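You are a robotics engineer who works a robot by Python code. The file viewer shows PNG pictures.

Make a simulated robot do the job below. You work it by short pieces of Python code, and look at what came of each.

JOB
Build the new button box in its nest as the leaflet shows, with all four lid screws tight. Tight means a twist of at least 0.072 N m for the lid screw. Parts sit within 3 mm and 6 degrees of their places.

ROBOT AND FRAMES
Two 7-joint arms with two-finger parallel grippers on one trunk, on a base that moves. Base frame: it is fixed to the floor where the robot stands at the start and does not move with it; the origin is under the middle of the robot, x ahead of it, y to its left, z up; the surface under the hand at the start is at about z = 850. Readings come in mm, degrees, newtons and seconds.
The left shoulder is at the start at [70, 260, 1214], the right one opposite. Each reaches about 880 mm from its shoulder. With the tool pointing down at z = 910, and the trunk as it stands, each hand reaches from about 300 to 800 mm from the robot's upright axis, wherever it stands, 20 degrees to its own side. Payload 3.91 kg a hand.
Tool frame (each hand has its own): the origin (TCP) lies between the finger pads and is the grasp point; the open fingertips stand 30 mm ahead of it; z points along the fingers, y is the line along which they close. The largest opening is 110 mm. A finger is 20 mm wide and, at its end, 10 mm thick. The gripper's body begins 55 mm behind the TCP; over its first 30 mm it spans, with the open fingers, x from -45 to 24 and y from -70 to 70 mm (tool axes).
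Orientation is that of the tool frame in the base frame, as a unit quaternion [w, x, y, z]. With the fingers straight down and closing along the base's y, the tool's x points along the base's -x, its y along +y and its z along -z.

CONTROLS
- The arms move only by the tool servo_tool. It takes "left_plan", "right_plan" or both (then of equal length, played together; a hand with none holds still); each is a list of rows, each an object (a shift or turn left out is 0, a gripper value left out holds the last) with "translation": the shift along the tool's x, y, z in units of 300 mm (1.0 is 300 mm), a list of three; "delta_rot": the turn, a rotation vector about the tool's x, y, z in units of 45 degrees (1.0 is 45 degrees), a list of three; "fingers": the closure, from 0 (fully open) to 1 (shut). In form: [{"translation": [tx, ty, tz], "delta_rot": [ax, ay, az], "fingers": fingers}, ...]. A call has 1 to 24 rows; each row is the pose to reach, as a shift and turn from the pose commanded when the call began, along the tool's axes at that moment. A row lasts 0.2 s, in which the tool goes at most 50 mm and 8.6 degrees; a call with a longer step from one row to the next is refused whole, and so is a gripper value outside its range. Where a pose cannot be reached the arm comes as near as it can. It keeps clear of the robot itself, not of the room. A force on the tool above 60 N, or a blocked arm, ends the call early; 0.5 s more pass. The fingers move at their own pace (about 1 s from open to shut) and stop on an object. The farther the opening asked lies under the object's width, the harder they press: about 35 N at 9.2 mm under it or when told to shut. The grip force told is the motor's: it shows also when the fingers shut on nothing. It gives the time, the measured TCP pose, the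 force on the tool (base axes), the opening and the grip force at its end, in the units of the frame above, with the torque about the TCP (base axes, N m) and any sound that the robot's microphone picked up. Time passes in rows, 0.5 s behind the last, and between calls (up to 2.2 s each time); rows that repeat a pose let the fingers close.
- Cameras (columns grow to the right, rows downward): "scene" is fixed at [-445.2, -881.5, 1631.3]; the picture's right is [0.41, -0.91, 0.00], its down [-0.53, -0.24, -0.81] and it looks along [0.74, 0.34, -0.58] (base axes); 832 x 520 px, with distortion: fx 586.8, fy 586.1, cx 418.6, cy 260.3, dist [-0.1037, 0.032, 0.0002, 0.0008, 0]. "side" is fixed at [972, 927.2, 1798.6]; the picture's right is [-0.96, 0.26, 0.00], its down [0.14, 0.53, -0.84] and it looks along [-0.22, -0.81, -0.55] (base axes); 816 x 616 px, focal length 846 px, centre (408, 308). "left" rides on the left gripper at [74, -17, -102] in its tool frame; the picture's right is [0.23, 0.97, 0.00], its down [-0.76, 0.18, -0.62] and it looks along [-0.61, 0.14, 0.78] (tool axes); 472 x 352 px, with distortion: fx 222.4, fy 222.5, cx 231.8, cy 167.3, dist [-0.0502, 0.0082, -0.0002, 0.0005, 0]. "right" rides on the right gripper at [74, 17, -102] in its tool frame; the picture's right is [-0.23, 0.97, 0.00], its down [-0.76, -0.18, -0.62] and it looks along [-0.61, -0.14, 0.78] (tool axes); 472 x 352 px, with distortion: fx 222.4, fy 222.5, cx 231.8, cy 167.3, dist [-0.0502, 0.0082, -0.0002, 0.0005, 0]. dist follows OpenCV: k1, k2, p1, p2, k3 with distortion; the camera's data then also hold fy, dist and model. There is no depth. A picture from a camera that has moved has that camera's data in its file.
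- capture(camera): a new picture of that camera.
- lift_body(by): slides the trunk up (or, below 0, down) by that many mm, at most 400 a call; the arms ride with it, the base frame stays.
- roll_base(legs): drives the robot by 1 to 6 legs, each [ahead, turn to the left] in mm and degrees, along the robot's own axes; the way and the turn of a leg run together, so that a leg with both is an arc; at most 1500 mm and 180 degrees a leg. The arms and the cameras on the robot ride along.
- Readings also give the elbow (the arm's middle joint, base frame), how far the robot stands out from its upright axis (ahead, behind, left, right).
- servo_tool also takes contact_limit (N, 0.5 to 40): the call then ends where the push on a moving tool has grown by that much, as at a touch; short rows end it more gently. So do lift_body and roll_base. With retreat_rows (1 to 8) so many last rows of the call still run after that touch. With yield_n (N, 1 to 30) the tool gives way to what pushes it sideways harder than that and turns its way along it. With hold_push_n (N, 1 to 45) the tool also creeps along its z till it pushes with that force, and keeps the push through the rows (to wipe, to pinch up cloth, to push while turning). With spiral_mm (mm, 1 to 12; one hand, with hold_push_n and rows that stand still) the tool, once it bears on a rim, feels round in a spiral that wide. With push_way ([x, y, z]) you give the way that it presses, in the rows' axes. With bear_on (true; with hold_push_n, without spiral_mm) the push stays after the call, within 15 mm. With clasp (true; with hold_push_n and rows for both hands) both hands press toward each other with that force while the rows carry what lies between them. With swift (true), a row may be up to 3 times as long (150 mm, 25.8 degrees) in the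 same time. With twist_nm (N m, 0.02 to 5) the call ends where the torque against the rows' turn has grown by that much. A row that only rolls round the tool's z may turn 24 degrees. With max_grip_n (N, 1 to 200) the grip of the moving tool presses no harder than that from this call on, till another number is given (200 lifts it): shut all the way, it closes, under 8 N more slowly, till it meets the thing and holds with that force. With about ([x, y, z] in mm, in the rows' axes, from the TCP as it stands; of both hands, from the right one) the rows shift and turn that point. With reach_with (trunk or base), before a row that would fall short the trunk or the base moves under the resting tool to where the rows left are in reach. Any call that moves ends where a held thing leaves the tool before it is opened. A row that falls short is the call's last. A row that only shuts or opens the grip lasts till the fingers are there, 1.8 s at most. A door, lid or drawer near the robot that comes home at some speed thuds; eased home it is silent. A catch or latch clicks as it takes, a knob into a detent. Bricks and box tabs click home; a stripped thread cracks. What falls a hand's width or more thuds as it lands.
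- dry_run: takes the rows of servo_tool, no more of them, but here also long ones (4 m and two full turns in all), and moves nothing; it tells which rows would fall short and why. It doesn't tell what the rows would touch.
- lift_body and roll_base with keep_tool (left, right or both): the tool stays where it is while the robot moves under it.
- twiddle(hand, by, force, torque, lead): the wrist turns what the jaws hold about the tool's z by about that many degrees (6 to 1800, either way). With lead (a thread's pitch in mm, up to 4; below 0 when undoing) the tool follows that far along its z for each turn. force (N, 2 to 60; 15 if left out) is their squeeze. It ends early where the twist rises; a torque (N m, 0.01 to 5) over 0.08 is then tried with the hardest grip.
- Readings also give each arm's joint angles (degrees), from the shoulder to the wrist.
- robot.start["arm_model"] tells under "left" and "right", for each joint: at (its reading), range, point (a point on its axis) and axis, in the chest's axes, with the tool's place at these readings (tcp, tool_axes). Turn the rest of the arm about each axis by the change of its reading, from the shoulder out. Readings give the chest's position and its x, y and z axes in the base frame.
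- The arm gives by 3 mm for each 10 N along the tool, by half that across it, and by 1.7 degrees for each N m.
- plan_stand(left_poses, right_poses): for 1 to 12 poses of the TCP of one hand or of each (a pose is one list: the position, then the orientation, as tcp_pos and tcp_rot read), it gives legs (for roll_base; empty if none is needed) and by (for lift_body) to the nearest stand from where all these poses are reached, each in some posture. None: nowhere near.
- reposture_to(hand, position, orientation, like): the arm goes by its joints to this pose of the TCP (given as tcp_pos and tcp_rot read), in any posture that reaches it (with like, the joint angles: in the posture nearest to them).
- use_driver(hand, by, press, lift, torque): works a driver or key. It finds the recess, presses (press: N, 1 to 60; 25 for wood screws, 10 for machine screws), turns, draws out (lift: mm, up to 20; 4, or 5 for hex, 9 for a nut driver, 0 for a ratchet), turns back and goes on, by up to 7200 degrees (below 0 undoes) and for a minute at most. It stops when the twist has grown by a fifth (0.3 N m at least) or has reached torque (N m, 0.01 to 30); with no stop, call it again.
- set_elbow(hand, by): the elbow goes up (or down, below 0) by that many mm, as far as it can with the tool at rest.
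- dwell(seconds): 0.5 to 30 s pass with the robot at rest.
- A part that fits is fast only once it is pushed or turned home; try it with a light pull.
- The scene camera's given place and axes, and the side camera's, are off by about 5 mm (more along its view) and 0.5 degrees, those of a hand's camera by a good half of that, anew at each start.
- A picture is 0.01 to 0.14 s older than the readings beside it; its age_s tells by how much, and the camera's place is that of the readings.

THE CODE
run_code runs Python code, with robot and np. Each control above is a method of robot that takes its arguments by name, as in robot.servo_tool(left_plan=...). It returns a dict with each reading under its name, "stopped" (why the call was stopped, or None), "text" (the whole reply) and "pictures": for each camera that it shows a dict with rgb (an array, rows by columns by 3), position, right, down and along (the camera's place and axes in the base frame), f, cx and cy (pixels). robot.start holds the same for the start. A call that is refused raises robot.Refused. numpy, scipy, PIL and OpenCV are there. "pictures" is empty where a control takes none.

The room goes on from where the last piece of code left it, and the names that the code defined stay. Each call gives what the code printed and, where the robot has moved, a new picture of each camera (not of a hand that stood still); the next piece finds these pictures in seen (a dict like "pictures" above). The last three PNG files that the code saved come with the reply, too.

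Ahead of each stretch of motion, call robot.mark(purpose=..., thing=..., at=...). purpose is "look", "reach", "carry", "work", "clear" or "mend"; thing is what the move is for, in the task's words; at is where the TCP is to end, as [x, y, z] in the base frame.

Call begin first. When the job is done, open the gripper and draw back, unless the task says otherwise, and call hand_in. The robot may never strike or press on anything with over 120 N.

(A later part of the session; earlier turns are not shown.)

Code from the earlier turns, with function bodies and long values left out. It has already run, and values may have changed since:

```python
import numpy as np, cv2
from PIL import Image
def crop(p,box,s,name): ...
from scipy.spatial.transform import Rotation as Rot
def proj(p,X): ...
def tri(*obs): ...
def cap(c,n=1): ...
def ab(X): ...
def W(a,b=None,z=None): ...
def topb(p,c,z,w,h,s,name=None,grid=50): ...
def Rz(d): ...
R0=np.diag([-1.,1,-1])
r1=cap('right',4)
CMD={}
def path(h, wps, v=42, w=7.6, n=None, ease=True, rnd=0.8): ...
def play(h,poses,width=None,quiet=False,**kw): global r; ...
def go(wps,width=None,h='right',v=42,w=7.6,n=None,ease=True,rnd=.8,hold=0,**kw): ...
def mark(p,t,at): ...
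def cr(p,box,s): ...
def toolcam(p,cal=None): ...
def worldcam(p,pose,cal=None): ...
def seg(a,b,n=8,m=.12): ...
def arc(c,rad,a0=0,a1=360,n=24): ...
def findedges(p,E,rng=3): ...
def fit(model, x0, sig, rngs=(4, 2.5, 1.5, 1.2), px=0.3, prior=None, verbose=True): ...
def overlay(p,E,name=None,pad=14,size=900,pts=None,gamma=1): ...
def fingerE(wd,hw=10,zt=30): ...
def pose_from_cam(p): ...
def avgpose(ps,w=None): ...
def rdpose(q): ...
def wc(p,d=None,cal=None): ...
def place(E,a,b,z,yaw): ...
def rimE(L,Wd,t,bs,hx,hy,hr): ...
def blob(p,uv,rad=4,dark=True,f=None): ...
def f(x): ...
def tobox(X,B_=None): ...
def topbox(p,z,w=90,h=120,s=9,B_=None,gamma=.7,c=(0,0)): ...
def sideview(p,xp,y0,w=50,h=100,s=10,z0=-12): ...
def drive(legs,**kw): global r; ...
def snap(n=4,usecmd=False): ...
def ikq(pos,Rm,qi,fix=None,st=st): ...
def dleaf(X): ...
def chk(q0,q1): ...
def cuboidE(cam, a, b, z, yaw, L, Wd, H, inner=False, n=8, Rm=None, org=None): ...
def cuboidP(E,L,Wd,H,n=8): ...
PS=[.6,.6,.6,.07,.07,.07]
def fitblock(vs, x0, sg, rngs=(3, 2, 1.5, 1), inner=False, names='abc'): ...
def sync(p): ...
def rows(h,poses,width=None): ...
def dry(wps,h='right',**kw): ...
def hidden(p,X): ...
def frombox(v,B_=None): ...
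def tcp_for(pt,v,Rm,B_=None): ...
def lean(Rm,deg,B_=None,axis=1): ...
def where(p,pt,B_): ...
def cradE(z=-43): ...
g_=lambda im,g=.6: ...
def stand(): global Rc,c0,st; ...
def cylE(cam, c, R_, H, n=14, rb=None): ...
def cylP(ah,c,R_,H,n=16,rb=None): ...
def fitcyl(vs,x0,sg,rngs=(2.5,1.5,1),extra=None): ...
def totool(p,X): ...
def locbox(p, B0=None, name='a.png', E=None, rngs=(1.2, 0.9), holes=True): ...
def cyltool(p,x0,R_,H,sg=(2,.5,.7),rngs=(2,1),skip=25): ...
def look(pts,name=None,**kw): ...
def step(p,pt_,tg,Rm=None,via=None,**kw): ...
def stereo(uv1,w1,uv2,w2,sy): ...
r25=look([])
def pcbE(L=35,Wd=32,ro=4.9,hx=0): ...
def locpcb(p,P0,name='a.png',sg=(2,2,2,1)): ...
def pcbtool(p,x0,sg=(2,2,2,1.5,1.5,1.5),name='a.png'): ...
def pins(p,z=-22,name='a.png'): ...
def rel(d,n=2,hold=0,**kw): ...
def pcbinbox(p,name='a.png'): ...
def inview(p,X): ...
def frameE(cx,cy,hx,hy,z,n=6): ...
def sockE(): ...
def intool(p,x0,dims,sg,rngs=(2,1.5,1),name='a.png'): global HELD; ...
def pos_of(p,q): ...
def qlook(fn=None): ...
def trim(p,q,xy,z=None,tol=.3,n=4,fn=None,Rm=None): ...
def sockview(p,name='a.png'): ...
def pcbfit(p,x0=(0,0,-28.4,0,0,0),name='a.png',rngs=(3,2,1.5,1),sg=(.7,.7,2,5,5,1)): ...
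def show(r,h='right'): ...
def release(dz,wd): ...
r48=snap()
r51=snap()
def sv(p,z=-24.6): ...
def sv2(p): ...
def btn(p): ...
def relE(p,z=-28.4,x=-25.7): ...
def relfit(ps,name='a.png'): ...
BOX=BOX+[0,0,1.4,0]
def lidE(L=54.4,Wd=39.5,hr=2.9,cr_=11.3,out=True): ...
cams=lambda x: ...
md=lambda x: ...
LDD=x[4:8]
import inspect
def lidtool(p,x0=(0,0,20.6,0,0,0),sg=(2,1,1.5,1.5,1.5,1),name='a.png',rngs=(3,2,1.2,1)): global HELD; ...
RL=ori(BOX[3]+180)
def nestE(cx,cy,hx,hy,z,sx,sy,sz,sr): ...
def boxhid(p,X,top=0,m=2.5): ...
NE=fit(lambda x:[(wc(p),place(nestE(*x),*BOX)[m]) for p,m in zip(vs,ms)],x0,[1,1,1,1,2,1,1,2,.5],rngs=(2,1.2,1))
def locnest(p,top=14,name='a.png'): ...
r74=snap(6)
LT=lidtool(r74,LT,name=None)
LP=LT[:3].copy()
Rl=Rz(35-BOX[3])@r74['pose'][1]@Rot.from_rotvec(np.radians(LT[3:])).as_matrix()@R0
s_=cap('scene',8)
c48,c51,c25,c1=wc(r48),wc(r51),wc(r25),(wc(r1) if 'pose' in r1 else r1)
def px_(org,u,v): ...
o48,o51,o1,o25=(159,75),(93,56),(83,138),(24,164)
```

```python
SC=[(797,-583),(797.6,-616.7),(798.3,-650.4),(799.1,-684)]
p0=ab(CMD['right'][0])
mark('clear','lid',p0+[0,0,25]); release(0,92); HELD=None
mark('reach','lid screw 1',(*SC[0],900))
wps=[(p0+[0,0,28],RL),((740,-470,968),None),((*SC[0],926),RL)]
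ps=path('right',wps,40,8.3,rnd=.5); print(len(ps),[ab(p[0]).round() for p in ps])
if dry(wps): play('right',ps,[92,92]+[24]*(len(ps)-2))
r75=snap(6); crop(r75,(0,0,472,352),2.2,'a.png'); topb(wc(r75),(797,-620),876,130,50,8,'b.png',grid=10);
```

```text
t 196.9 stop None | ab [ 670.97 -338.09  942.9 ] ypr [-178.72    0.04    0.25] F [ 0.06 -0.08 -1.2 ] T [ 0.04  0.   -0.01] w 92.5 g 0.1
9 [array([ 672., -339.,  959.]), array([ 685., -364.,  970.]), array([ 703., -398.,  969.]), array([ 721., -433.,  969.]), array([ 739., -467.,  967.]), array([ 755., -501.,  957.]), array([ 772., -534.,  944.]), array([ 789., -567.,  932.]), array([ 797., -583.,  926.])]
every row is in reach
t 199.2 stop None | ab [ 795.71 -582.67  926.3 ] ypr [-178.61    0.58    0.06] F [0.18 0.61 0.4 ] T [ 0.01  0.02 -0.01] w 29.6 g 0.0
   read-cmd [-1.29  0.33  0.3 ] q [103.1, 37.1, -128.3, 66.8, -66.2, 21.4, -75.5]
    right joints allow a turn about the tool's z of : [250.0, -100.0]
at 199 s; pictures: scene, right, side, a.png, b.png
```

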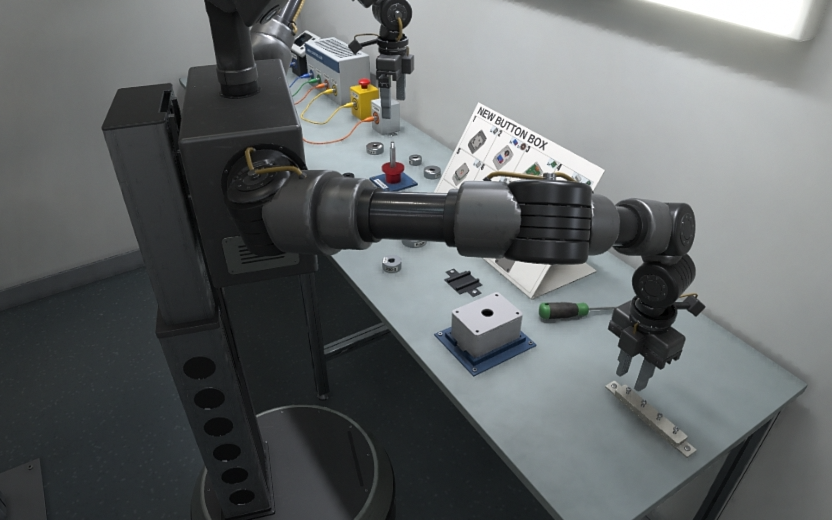

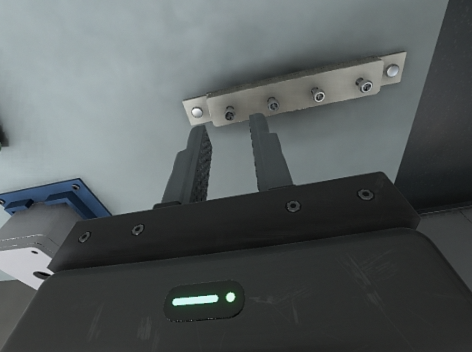

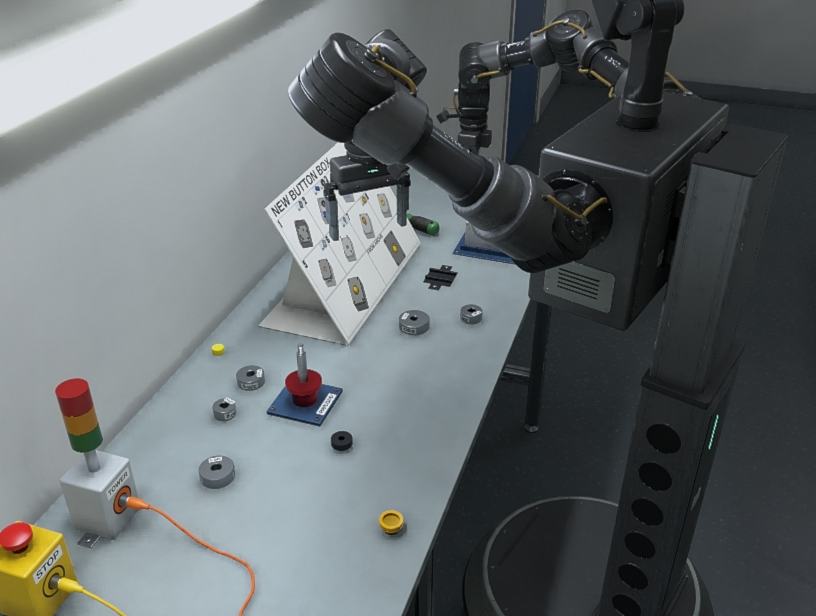

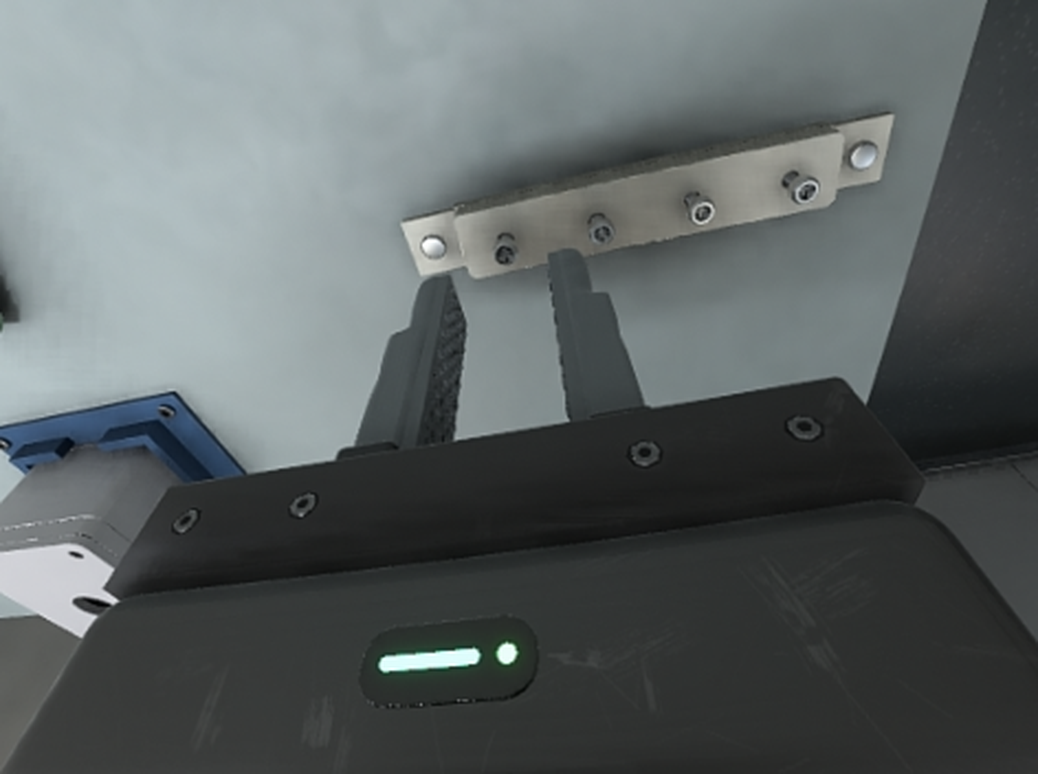

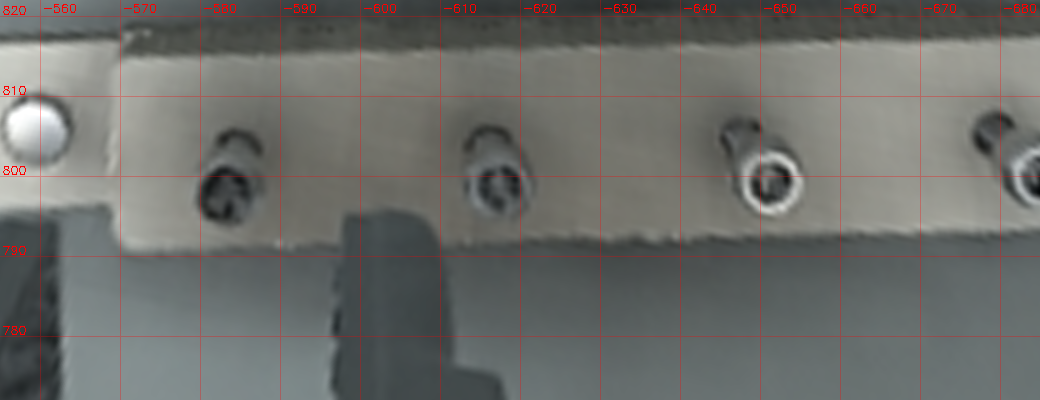

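```python
r75=snap(6)
def rackE(hw,hl,dz,sp,hr,idx=(0,1,2,3)):
    return np.vstack([seg((s*hw,-hl,-dz),(s*hw,hl,-dz),20,.04) for s in (1,-1)]+[seg((-hw,s*hl,-dz),(hw,s*hl,-dz),6,.2) for s in (1,-1)])
def headE(cam,c,R_=4.25,H=5): 
    c=np.array(c)-[0,0,H]; return cylP(cylE(cam,c,R_,H),c,R_,H,n=8)
def heads(x): return [place(np.array([0,(1.5-i)*x[7],0.]),*x[:4]) for i in range(4)]
vs=[r48,r51,r75]
x0=np.array([798.8,-634.4,876,1.3,13,68,13,34,4.25,5]+[0]*12,float)
AH=[[cylE(wc(p),h-[0,0,5],4.25,5) for h in heads(x0)] for p in vs]
def md(x):
    cs=[wc(r48,x[10:16]),wc(r51,x[16:22]),wc(r75)]
    return [(c,np.vstack([place(rackE(*x[4:9]),*x[:4])]+[cylP(ah,h-[0,0,x[9]],x[8],x[9],n=8) for ah,h in zip(A,heads(x))])) for c,A in zip(cs,AH)]
x=fit(md,x0,[2,2,3,1,1,2,3,.5,.3,.5]+list(np.array(PS*2)*1.7),rngs=(2.5,1.5,1,1))
RK=x[:10].copy(); print([ab(h) for h in heads(RK)])
for (c,E),n in zip(md(x),'abc'): overlay(c,E,n+'.png',size=1100)
```

```text
fit [ 798.47 -634.5   873.28    1.29   13.     68.47   10.5    34.3     3.87    4.35   -0.5     0.35   -0.87   -0.      0.01   -0.06   -0.17   -0.05   -0.92
   -0.04   -0.02   -0.05] +- [0.28 0.14 0.61 0.05 0.05 0.26 0.16 0.13 0.05 0.25 0.64 0.42 0.47 0.11 0.11 0.07 0.5  0.46 0.56 0.1  0.11 0.07] n 360 / 396 med px 0.20
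[array([ 797.31, -583.06,  873.28]), array([ 798.08, -617.35,  873.28]), array([ 798.85, -651.64,  873.28]), array([ 799.62, -685.93,  873.28])]
a.png origin [101   0] scale 7
b.png origin [15 27] scale 7
c.png origin [192  46] scale 5
at 199 s; pictures: a.png, b.png, c.png
```

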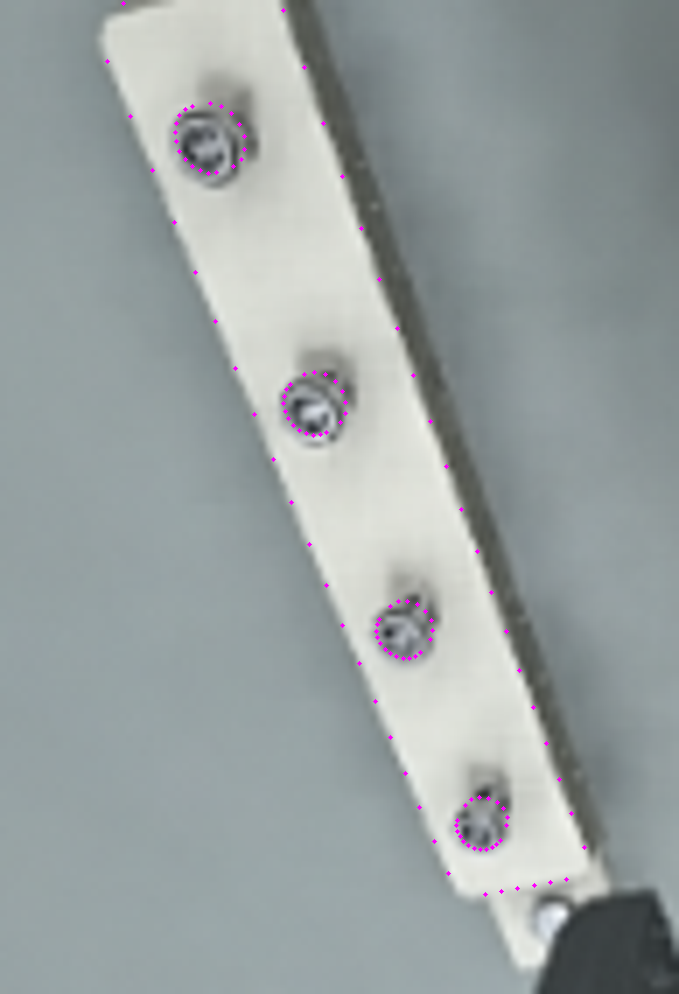

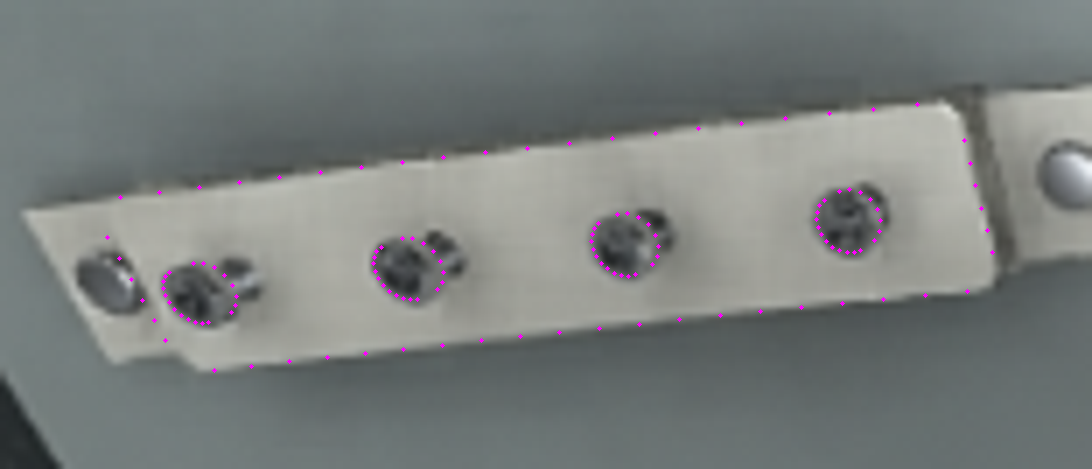

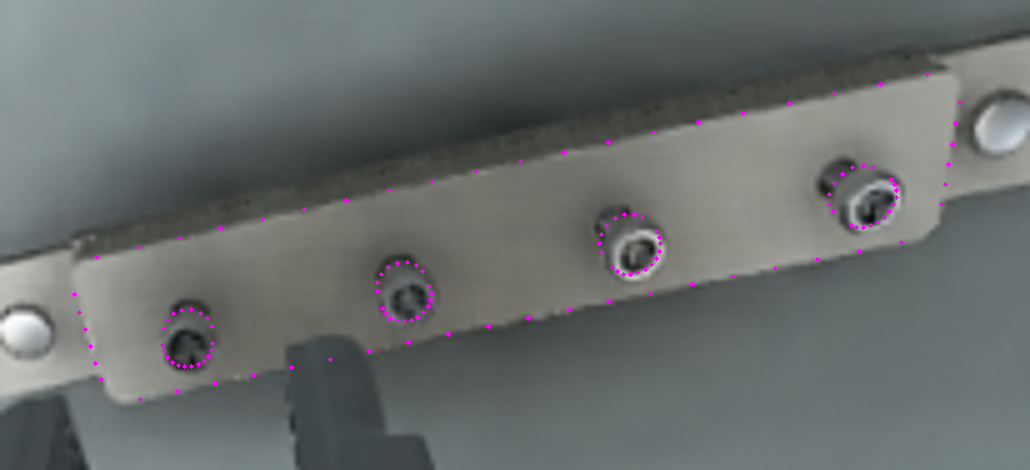

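```python
RK[2]=875.6; RK[6]=12.82; RK[8]=4.25; RK[9]=5
SC=[ab(h) for h in heads(RK)]
def locrack(p,name=None):
    E=place(rackE(*RK[4:9]),*RK[:4]); E=E[~hidden(p,E[:,0])]
    d=fit(lambda d:[(wc(p,d),E)],np.zeros(6),[1.5,1.5,.7,.06,.06,.15],rngs=(2.5,1.5,1),px=.5)
    p['pose']=(p['pose'][0]+W(d[:3]),Rot.from_rotvec(W(np.radians(d[3:6]))).as_matrix()@p['pose'][1])
    if name: overlay(wc(p),E,name,size=1000,gamma=.7,pts=heads(RK))
sync(r75)
go([(SC[0]+[0,0,24],RL)],width=20,v=12)
r76=snap(6); locrack(r76,'a.png'); print('head top in tool',totool(r76,heads(RK)[0]))
Image.fromarray(g_(cr(r76,(195,100,265,170),13),.7)).save('b.png')
```

```text
t 200.6 stop None | ab [ 797.39 -583.33  896.8 ] ypr [-178.46    0.11    0.03] F [0.8  0.07 0.4 ] T [-0.01 -0.01  0.01] w 20.2 g 0.1
   read-cmd [ 0.08 -0.27 -2.8 ] q [98.7, 37.4, -124.8, 64.7, -65.9, 18.5, -76.9]
    right joints allow a turn about the tool's z of : [260.0, -100.0]
fit [ 0.14  0.15 -0.15  0.   -0.    0.05] +- [0.27 0.4  0.51 0.06 0.06 0.09] n 39 / 41 med px 0.14
a.png origin [193  62] scale 4
head top in tool [ 0.05 -0.85 21.53]
at 201 s; pictures: scene, right, side, a.png, b.png
```

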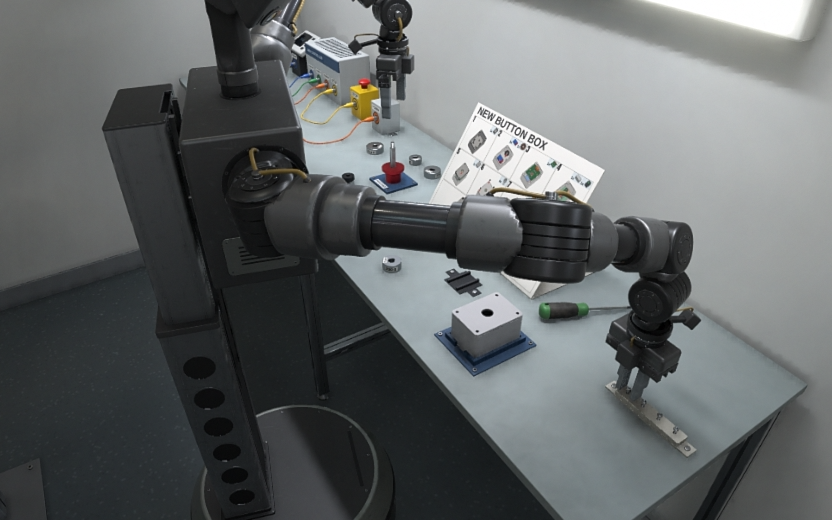

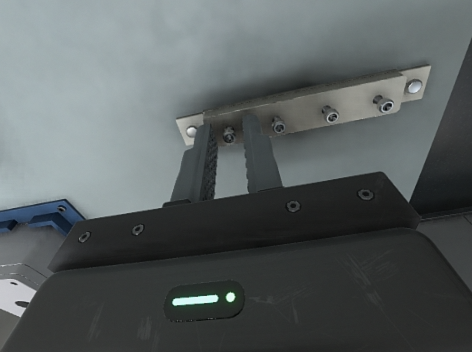

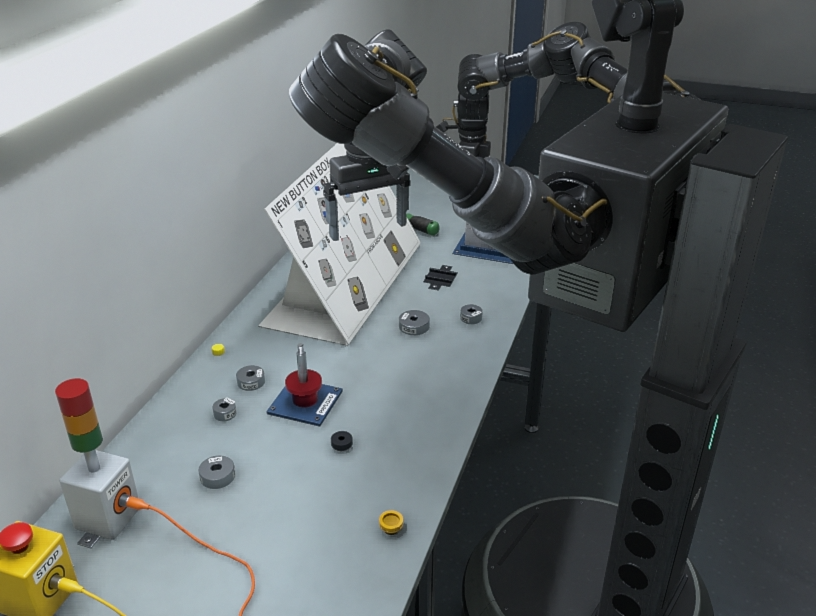

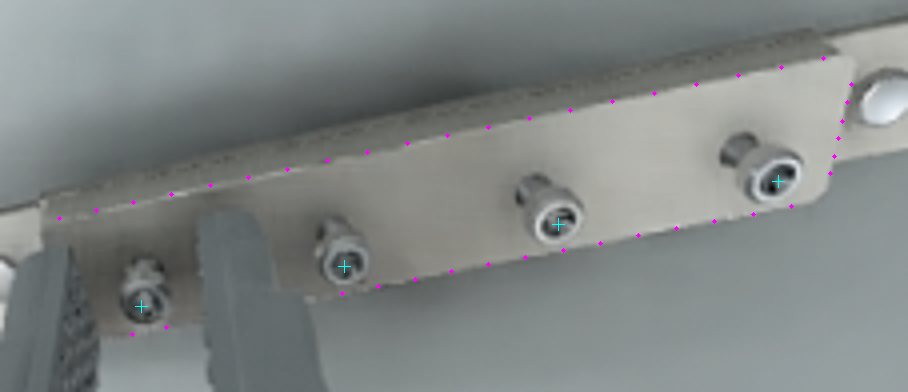

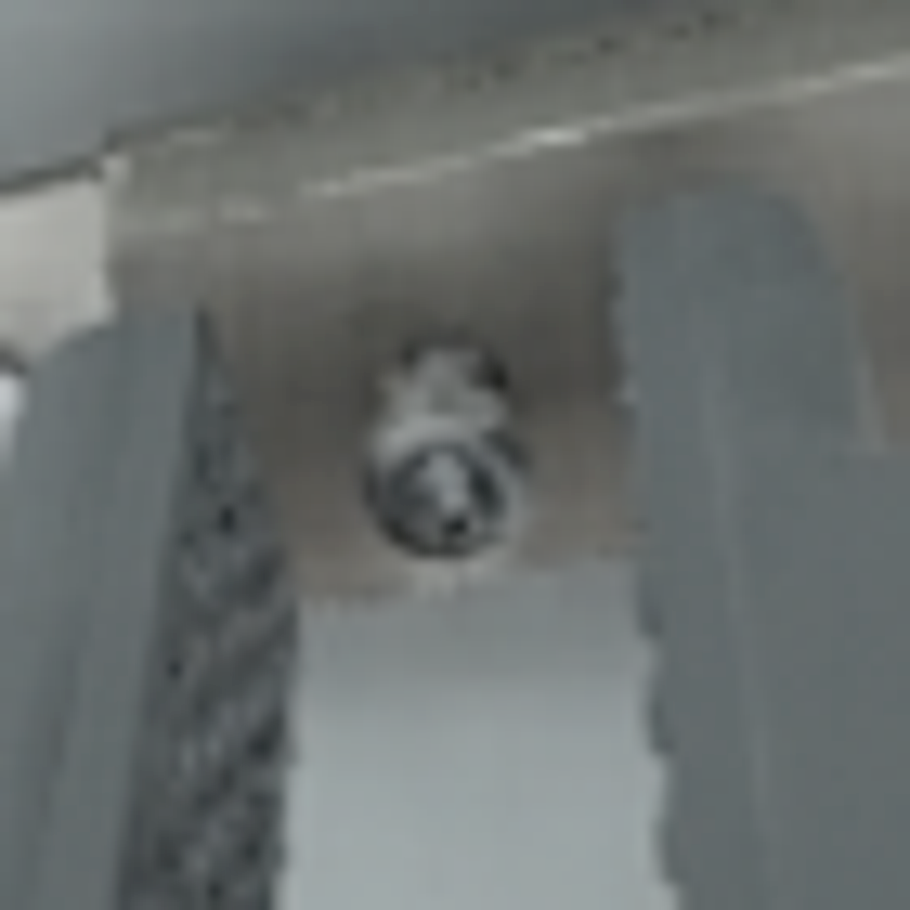

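```python
sync(r76); p0=ab(CMD['right'][0])+[0,0.5,1.8]; Rm=CMD['right'][1]
play('right',[(W(p0),Rm)]*4,[None,0,0,0],max_grip_n=30)
r77=snap(6); locrack(r77); H1=totool(r77,heads(RK)[0]); print('head top in tool',H1)
HO=[(45.98,30.97),(-45.98,-30.97),(-45.98,30.97),(45.98,-30.97)]
mark('carry','lid screw 1',tcp_for((0,0,24),(*HO[0],25),RL))
rel((0,0,18),n=4,contact_limit=8)
r78=snap(6); locrack(r78,'a.png')
Image.fromarray(np.hstack([g_(cr(p,(205,105,255,160),12),.7) for p in (r77,r78)])).save('b.png')
s_=cap('scene',10); crop(s_,(600,360,670,420),14,'c.png')
```

```text
t 202.0 stop None | ab [ 797.69 -584.1   898.9 ] ypr [-178.61    0.11    0.03] F [-0.07 -0.42  0.7 ] T [0.02 0.02 0.  ] w 8.1 g 28.3
   read-cmd [ 0.35 -0.73 -0.03] q [98.8, 37.4, -124.8, 64.7, -66.0, 18.5, -76.9]
    left_mean force : [-0.29, -0.03, -0.32]
    right_mean force : [-0.12, -0.17, 0.34]
    right joints allow a turn about the tool's z of : [260.0, -100.0]
fit [-0.01 -0.52 -0.36  0.01 -0.    0.07] +- [0.27 0.4  0.51 0.06 0.06 0.09] n 40 / 41 med px 0.17
head top in tool [-0.04 -1.1  22.82]
t 203.2 stop None | ab [ 797.42 -582.33  917.8 ] ypr [-178.61    0.11    0.03] F [0.3  0.09 0.2 ] T [ 0.    0.01 -0.04] w 8.1 g 28.1
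   read-cmd [0.09 1.04 0.87] q [101.0, 37.9, -124.5, 66.0, -67.9, 18.9, -76.8]
    right joints allow a turn about the tool's z of : [260.0, -100.0]
fit [-0.27 -0.4   0.55 -0.01 -0.    0.01] +- [0.19 0.23 0.34 0.06 0.06 0.09] n 44 / 45 med px 0.20
a.png origin [191  52] scale 4
at 203 s; pictures: scene, right, side, a.png, b.png, c.png
```

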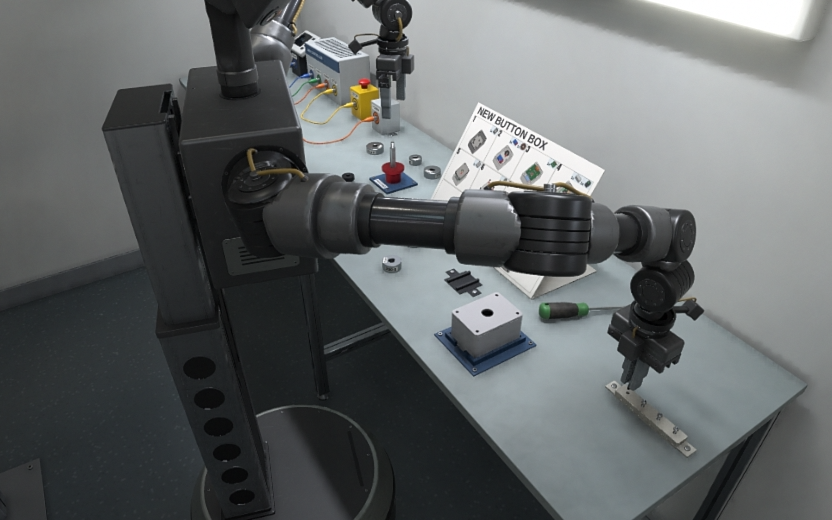

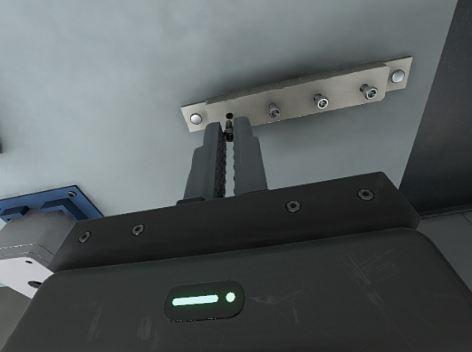

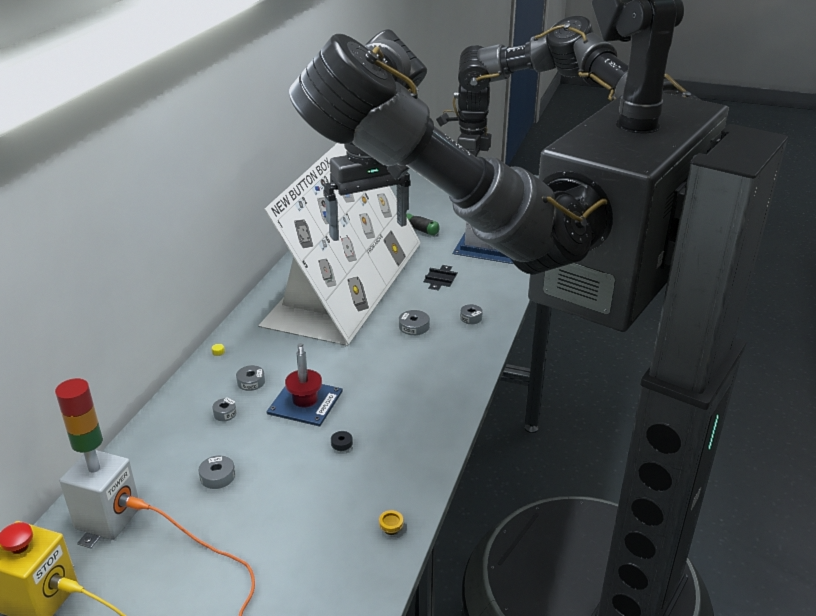

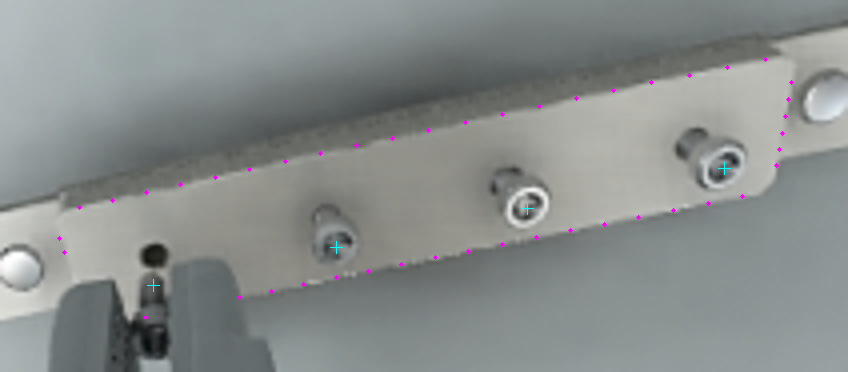

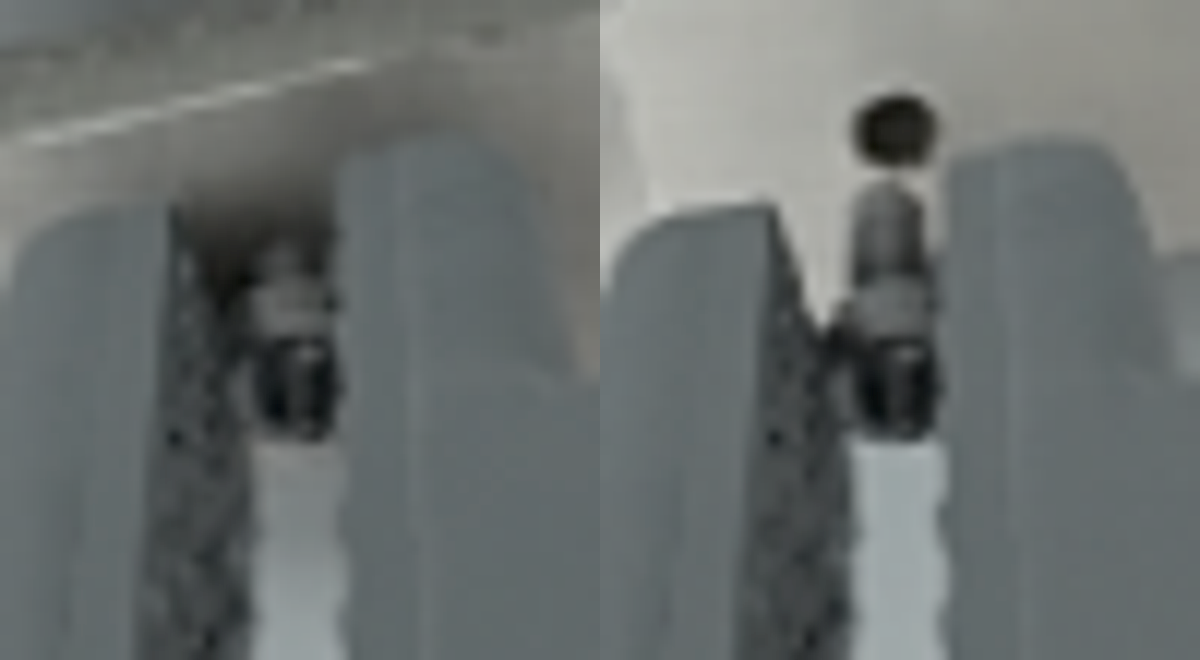

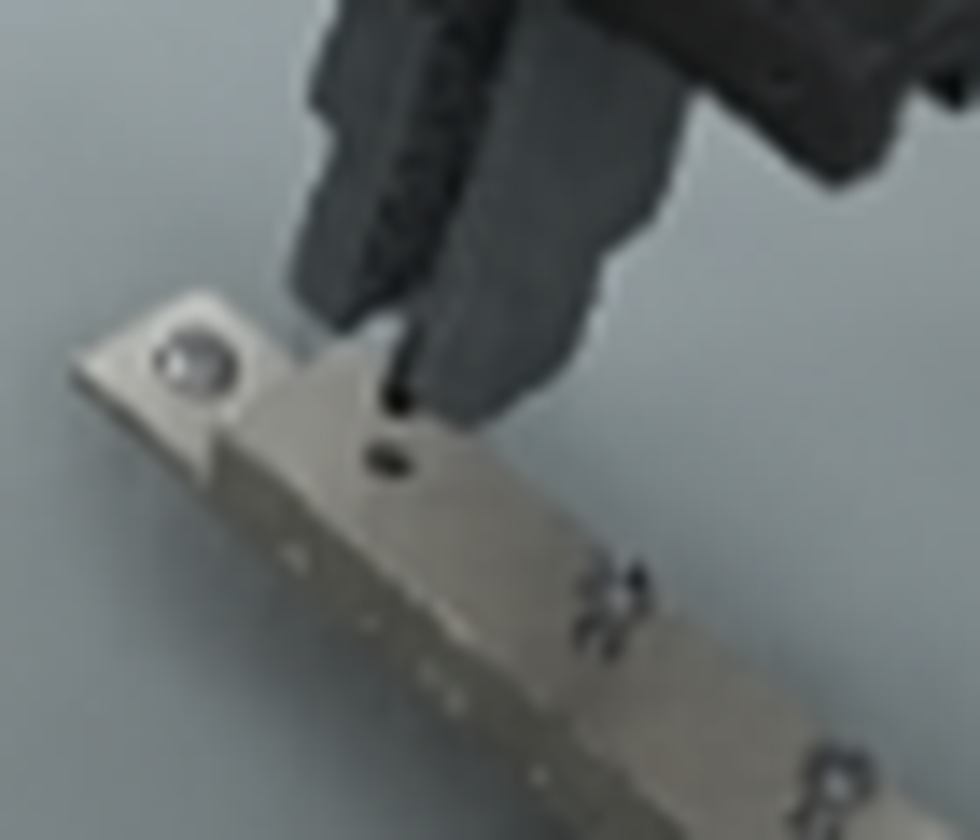

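```python
r78b=snap(16); c=toolcam(r78b)
def screwE(x,y,z,L,tx=0,ty=0,ch=.5):
    a=np.array([x,y,z]); d=np.array([np.tan(np.radians(tx)),np.tan(np.radians(ty)),1]); e=np.array([-np.sin(.226),np.cos(.226),0])*2.5
    return np.vstack([arc(a,4.25,130,250,7),arc(a+d*5,4.25,-40,60,6),arc(a+d*(5+L-ch),2.5,-60,86,8),seg(a+d*12+e,a+d*(4+L)+e,5),seg(a+d*12-e,a+d*(4+L)-e,5)])
ims=[]
for L in (16,20):
    im=g_(cr(r78b,(215,110,245,148),20),.7).copy()
    for u in proj(c,screwE(0,0,23.2,L)[:,0]): cv2.circle(im,tuple(int(round(v)) for v in (u-(215,110)+.5)*20-.5),2,(255,0,255),-1)
    ims.append(im)
Image.fromarray(np.hstack(ims)).save('a.png')
# scene camera: tip height above the hole
hole=heads(RK)[0]-[0,0,12.82]; u0=proj(s_,hole); print(u0,proj(s_,hole+[0,0,10])-u0, (np.array([398,405])-[388,461])/14)
print(totool(r78,hole))
```

```text
[629.46 395.19] [ 1.27 -3.92] [ 0.71 -4.  ]
[ 0.46 -0.23 55.44]
at 203 s; pictures: a.png
```

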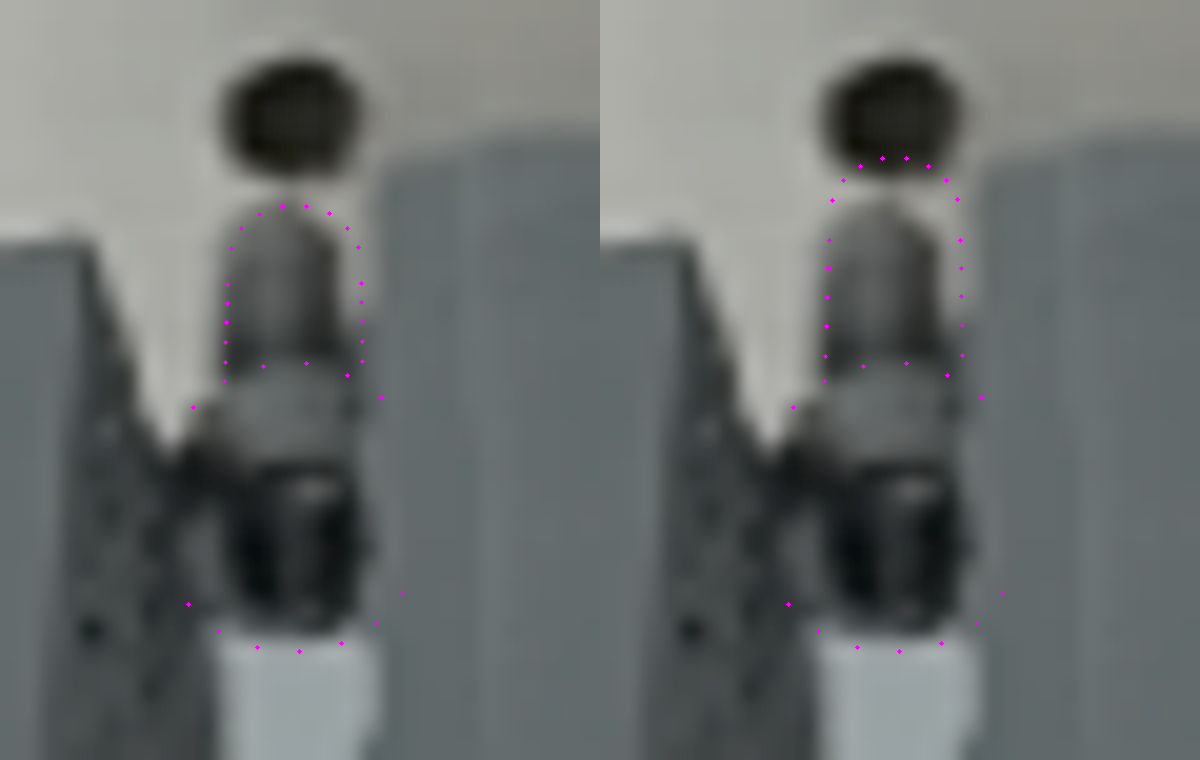

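```python
def screwtool(p,z0,name=None,x0=0):
    c=toolcam(p); f=lambda x:screwE(x[0],x[1],x[2],16,x[3],x[4])
    x=fit(lambda x:[(c,f(x))],[x0,-.2,z0,0,0],[.5,.25,.6,3,1.5],rngs=(1.5,1,1))
    d=np.array([np.tan(np.radians(x[3])),np.tan(np.radians(x[4])),1]); tip=x[:3]+21*d; print('screw tip in tool',tip)
    if name:
        im=g_(cr(p,(212,104,248,148),18),.7).copy()
        for u in proj(c,f(x)[:,0]): cv2.circle(im,tuple(int(round(v)) for v in (u-(212,104)+.5)*18-.5),2,(255,0,255),-1)
        Image.fromarray(im).save(name)
    return tip
ST=screwtool(r78b,23.2)
LID=np.array([-0.2,-0.4,13.7,0.])
HO=[(45.98,-30.97),(-45.98,30.97),(45.98,30.97),(-45.98,-30.97)]
def hole(k,dz=0): return LID[:3]+Rz(LID[3])@np.array([*HO[k],dz])
tg=tcp_for(ST,hole(0,10),RL); print(tg)
sync(r78)
wps=[((790,-560,975),RL),(tg+[6,-18,14],None),(tg,None)]
print([ab(p[0]).round() for p in path('right',wps,38)])
go(wps,v=38)
r79=snap(10); crop(r79,(0,0,472,352),2.2,'a.png'); ST=screwtool(r79,23.2,'b.png')
```

```text
fit [-0.04 -0.07 23.72 -0.64 -1.72] +- [0.3  0.16 0.47 0.54 0.55] n 28 / 31 med px 0.22
screw tip in tool [-0.27 -0.7  44.72]
[ 718.55 -368.61  977.04]
[array([ 795., -577.,  934.]), array([ 790., -562.,  962.]), array([ 782., -538.,  976.]), array([ 770., -507.,  980.]), array([ 758., -475.,  983.]), array([ 746., -444.,  986.]), array([ 734., -412.,  988.]), array([ 723., -382.,  986.]), array([ 719., -369.,  977.])]
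t 205.5 stop None | ab [ 720.16 -368.96  976.7 ] ypr [-178.61    0.07   -0.22] F [ 0.16  0.11 -0.1 ] T [ 0.    0.03 -0.06] w 8.1 g 27.4
   read-cmd [ 1.62 -0.35 -0.34] q [111.8, 34.6, -118.1, 115.2, -68.5, 9.8, -28.0]
    right joints allow a turn about the tool's z of : [200.0, -150.0]
fit [ 0.03 -0.16 23.68  0.15 -1.13] +- [0.29 0.14 0.47 0.51 0.49] n 28 / 31 med px 0.21
screw tip in tool [ 0.09 -0.57 44.68]
at 206 s; pictures: scene, right, side, a.png, b.png
```

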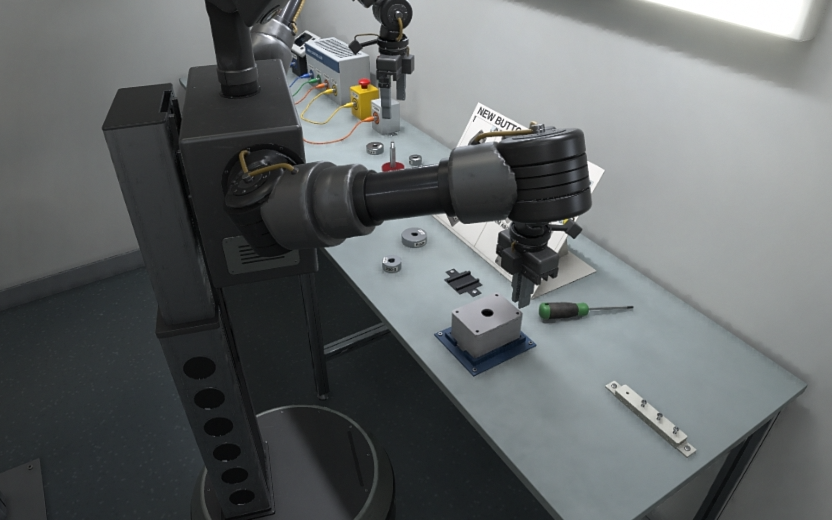

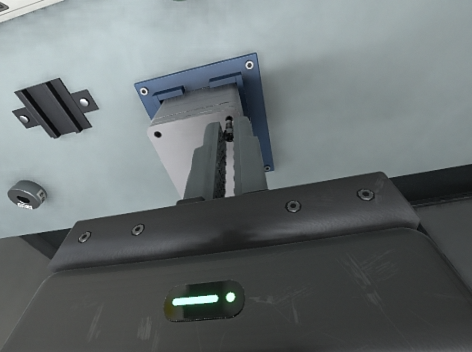

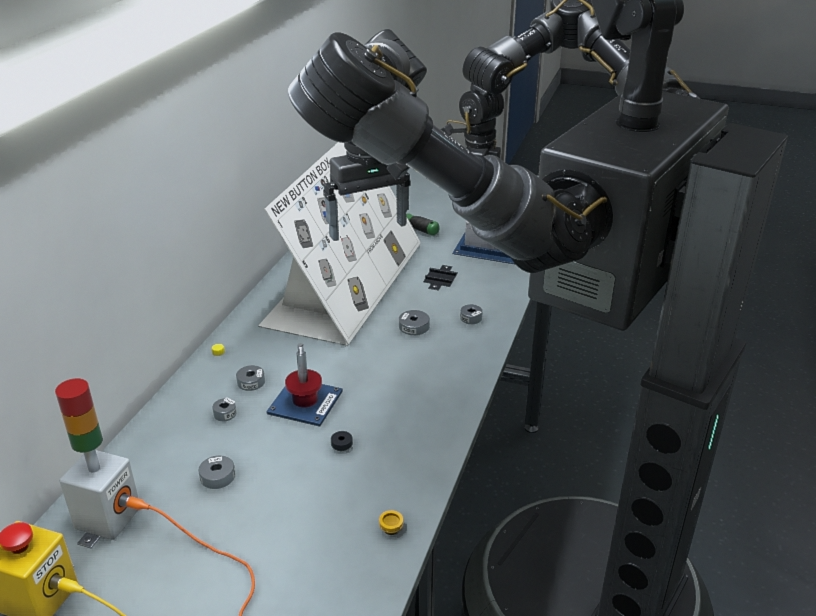

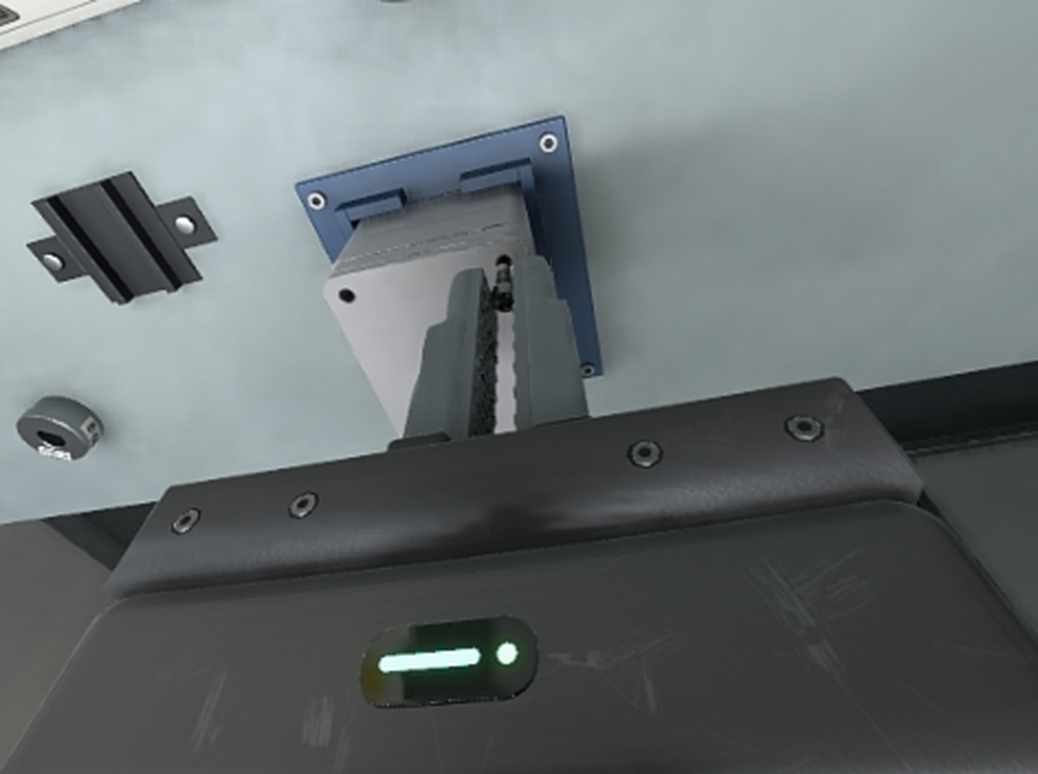

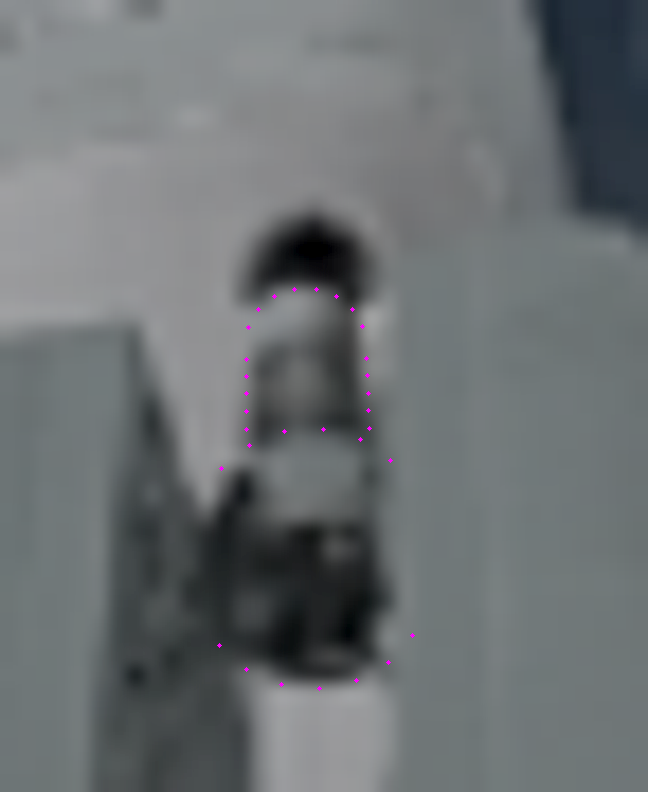

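```python
FILLED=[]
def lidE2():
    E=[arc((*HO[k],0),LDD[2],n=16) for k in range(4) if k not in FILLED]+[arc((0,0,0),LDD[3],n=28),frameE(0,0,LDD[0],LDD[1],-.5,10)]
    return np.vstack(E)
def loclid(p,name='a.png',upd=True,sl=(.3,.3,.15,.15),rngs=(2.5,1.5,1)):
    global LID
    En=place(nestE(*NE),*BOX); X=En[:,0]; En=En[~(hidden(p,X)|boxhid(p,X,14))]
    d=fit(lambda d:[(wc(p,d),En)],np.zeros(6),[1.5,1.5,.8,.06,.06,.15],rngs=(3,1.5),px=.5,verbose=False) if len(En)>3 else np.zeros(6)
    L0=lidE2(); wl=lambda E,l:place(E@Rz(l[3]).T+l[:3],*BOX)
    q=dict(p); q['pose']=(p['pose'][0]+W(d[:3]),p['pose'][1]); L0=L0[~hidden(q,wl(L0,LID)[:,0])]
    x=fit(lambda x:[(wc(p,x[:6]),np.vstack([En,wl(L0,x[6:])]))],np.r_[d,LID],[1.5,1.5,.8,.06,.06,.15,*sl],rngs=rngs,px=.5,prior=np.r_[np.zeros(6),LID]); d=x[:6]
    p['pose']=(p['pose'][0]+W(d[:3]),Rot.from_rotvec(W(np.radians(d[3:6]))).as_matrix()@p['pose'][1])
    if upd: LID=x[6:].copy()
    if name: overlay(wc(p),np.vstack([En,wl(L0,x[6:])]),name,size=1000,gamma=.8)
    e=Rot.from_matrix(Rz(35-BOX[3])@p['pose'][1]@R0).as_euler('ZYX',degrees=True); print('tool ypr in box',e*[1,-1,1])
HELD=((-1.5,-1.8,23),(1.5,1.2,43.5))
loclid(r79,sl=(.6,.6,.3,.4)); print('tip - hole',pos_of(r79,ST)-hole(0))
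```

```text
fit [ 0.26 -0.26 -0.02 -0.    0.01  0.   -0.28 -0.15 13.7  -0.26] +- [0.17 0.17 0.31 0.06 0.06 0.07 0.2  0.25 0.28 0.19] n 105 / 110 med px 0.10
a.png origin [125  41] scale 6
tool ypr in box [-179.89   -0.04   -0.25]
tip - hole [ 2.27 -0.28 10.03]
at 206 s; pictures: a.png
```

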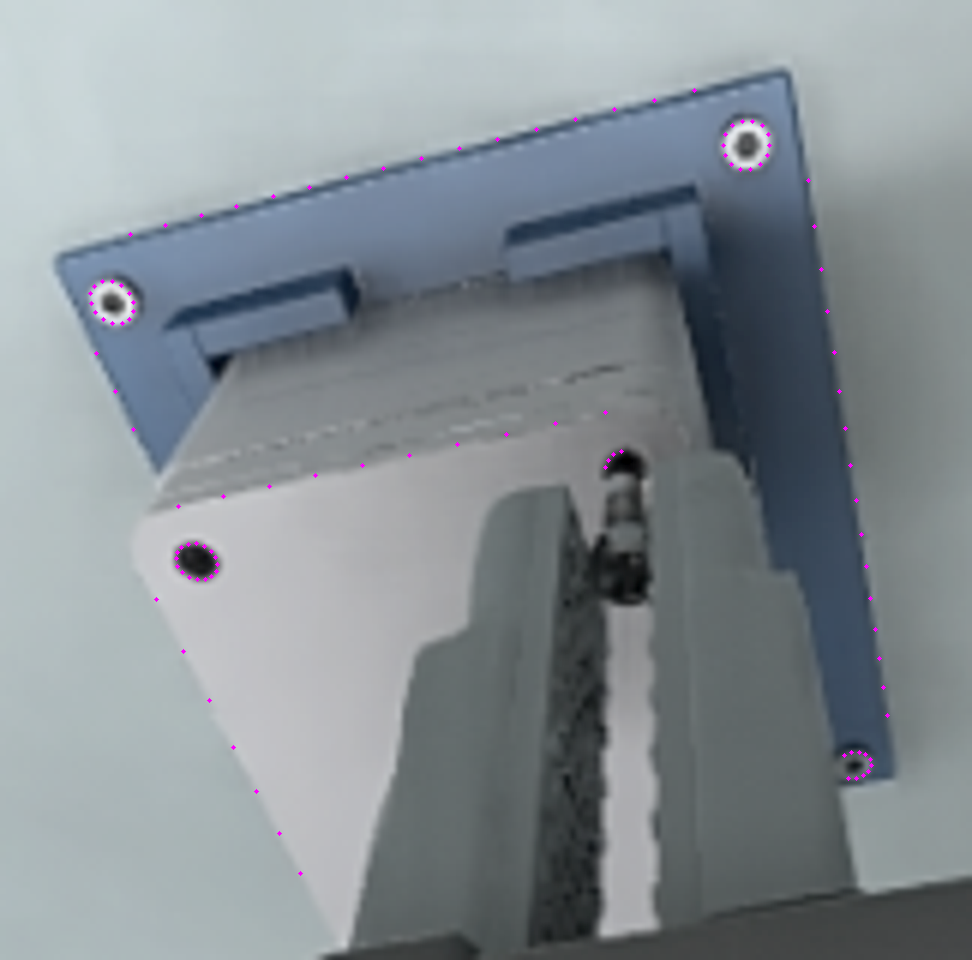

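```python
step(r79,ST,hole(0,2.5),n=4)
r80=snap(8); loclid(r80,name=None); print('tip - hole',pos_of(r80,ST)-hole(0)); screwtool(r80,23.7,'b.png');
```

```text
t 206.6 stop None | ab [ 717.91 -368.7   969.2 ] ypr [-178.46    0.07   -0.22] F [-1.02 -0.47 -0.5 ] T [-0.03  0.01  0.  ] w 8.1 g 27.8
   read-cmd [-0.03 -0.05 -0.3 ] q [110.8, 34.9, -118.4, 115.7, -68.1, 8.5, -27.8]
    right joints allow a turn about the tool's z of : [200.0, -150.0]
fit [-0.29  0.11 -0.28 -0.01  0.02 -0.03 -0.34  0.09 13.74 -0.28] +- [0.15 0.15 0.27 0.06 0.06 0.07 0.15 0.18 0.14 0.12] n 109 / 110 med px 0.12
tool ypr in box [-179.83    0.01   -0.25]
tip - hole [-1.07 -0.22  1.93]
fit [-0.18 -0.15 23.99  0.45 -1.3 ] +- [0.29 0.14 0.47 0.52 0.51] n 29 / 31 med px 0.23
screw tip in tool [-0.02 -0.62 44.99]
at 207 s; pictures: scene, right, side, b.png
```

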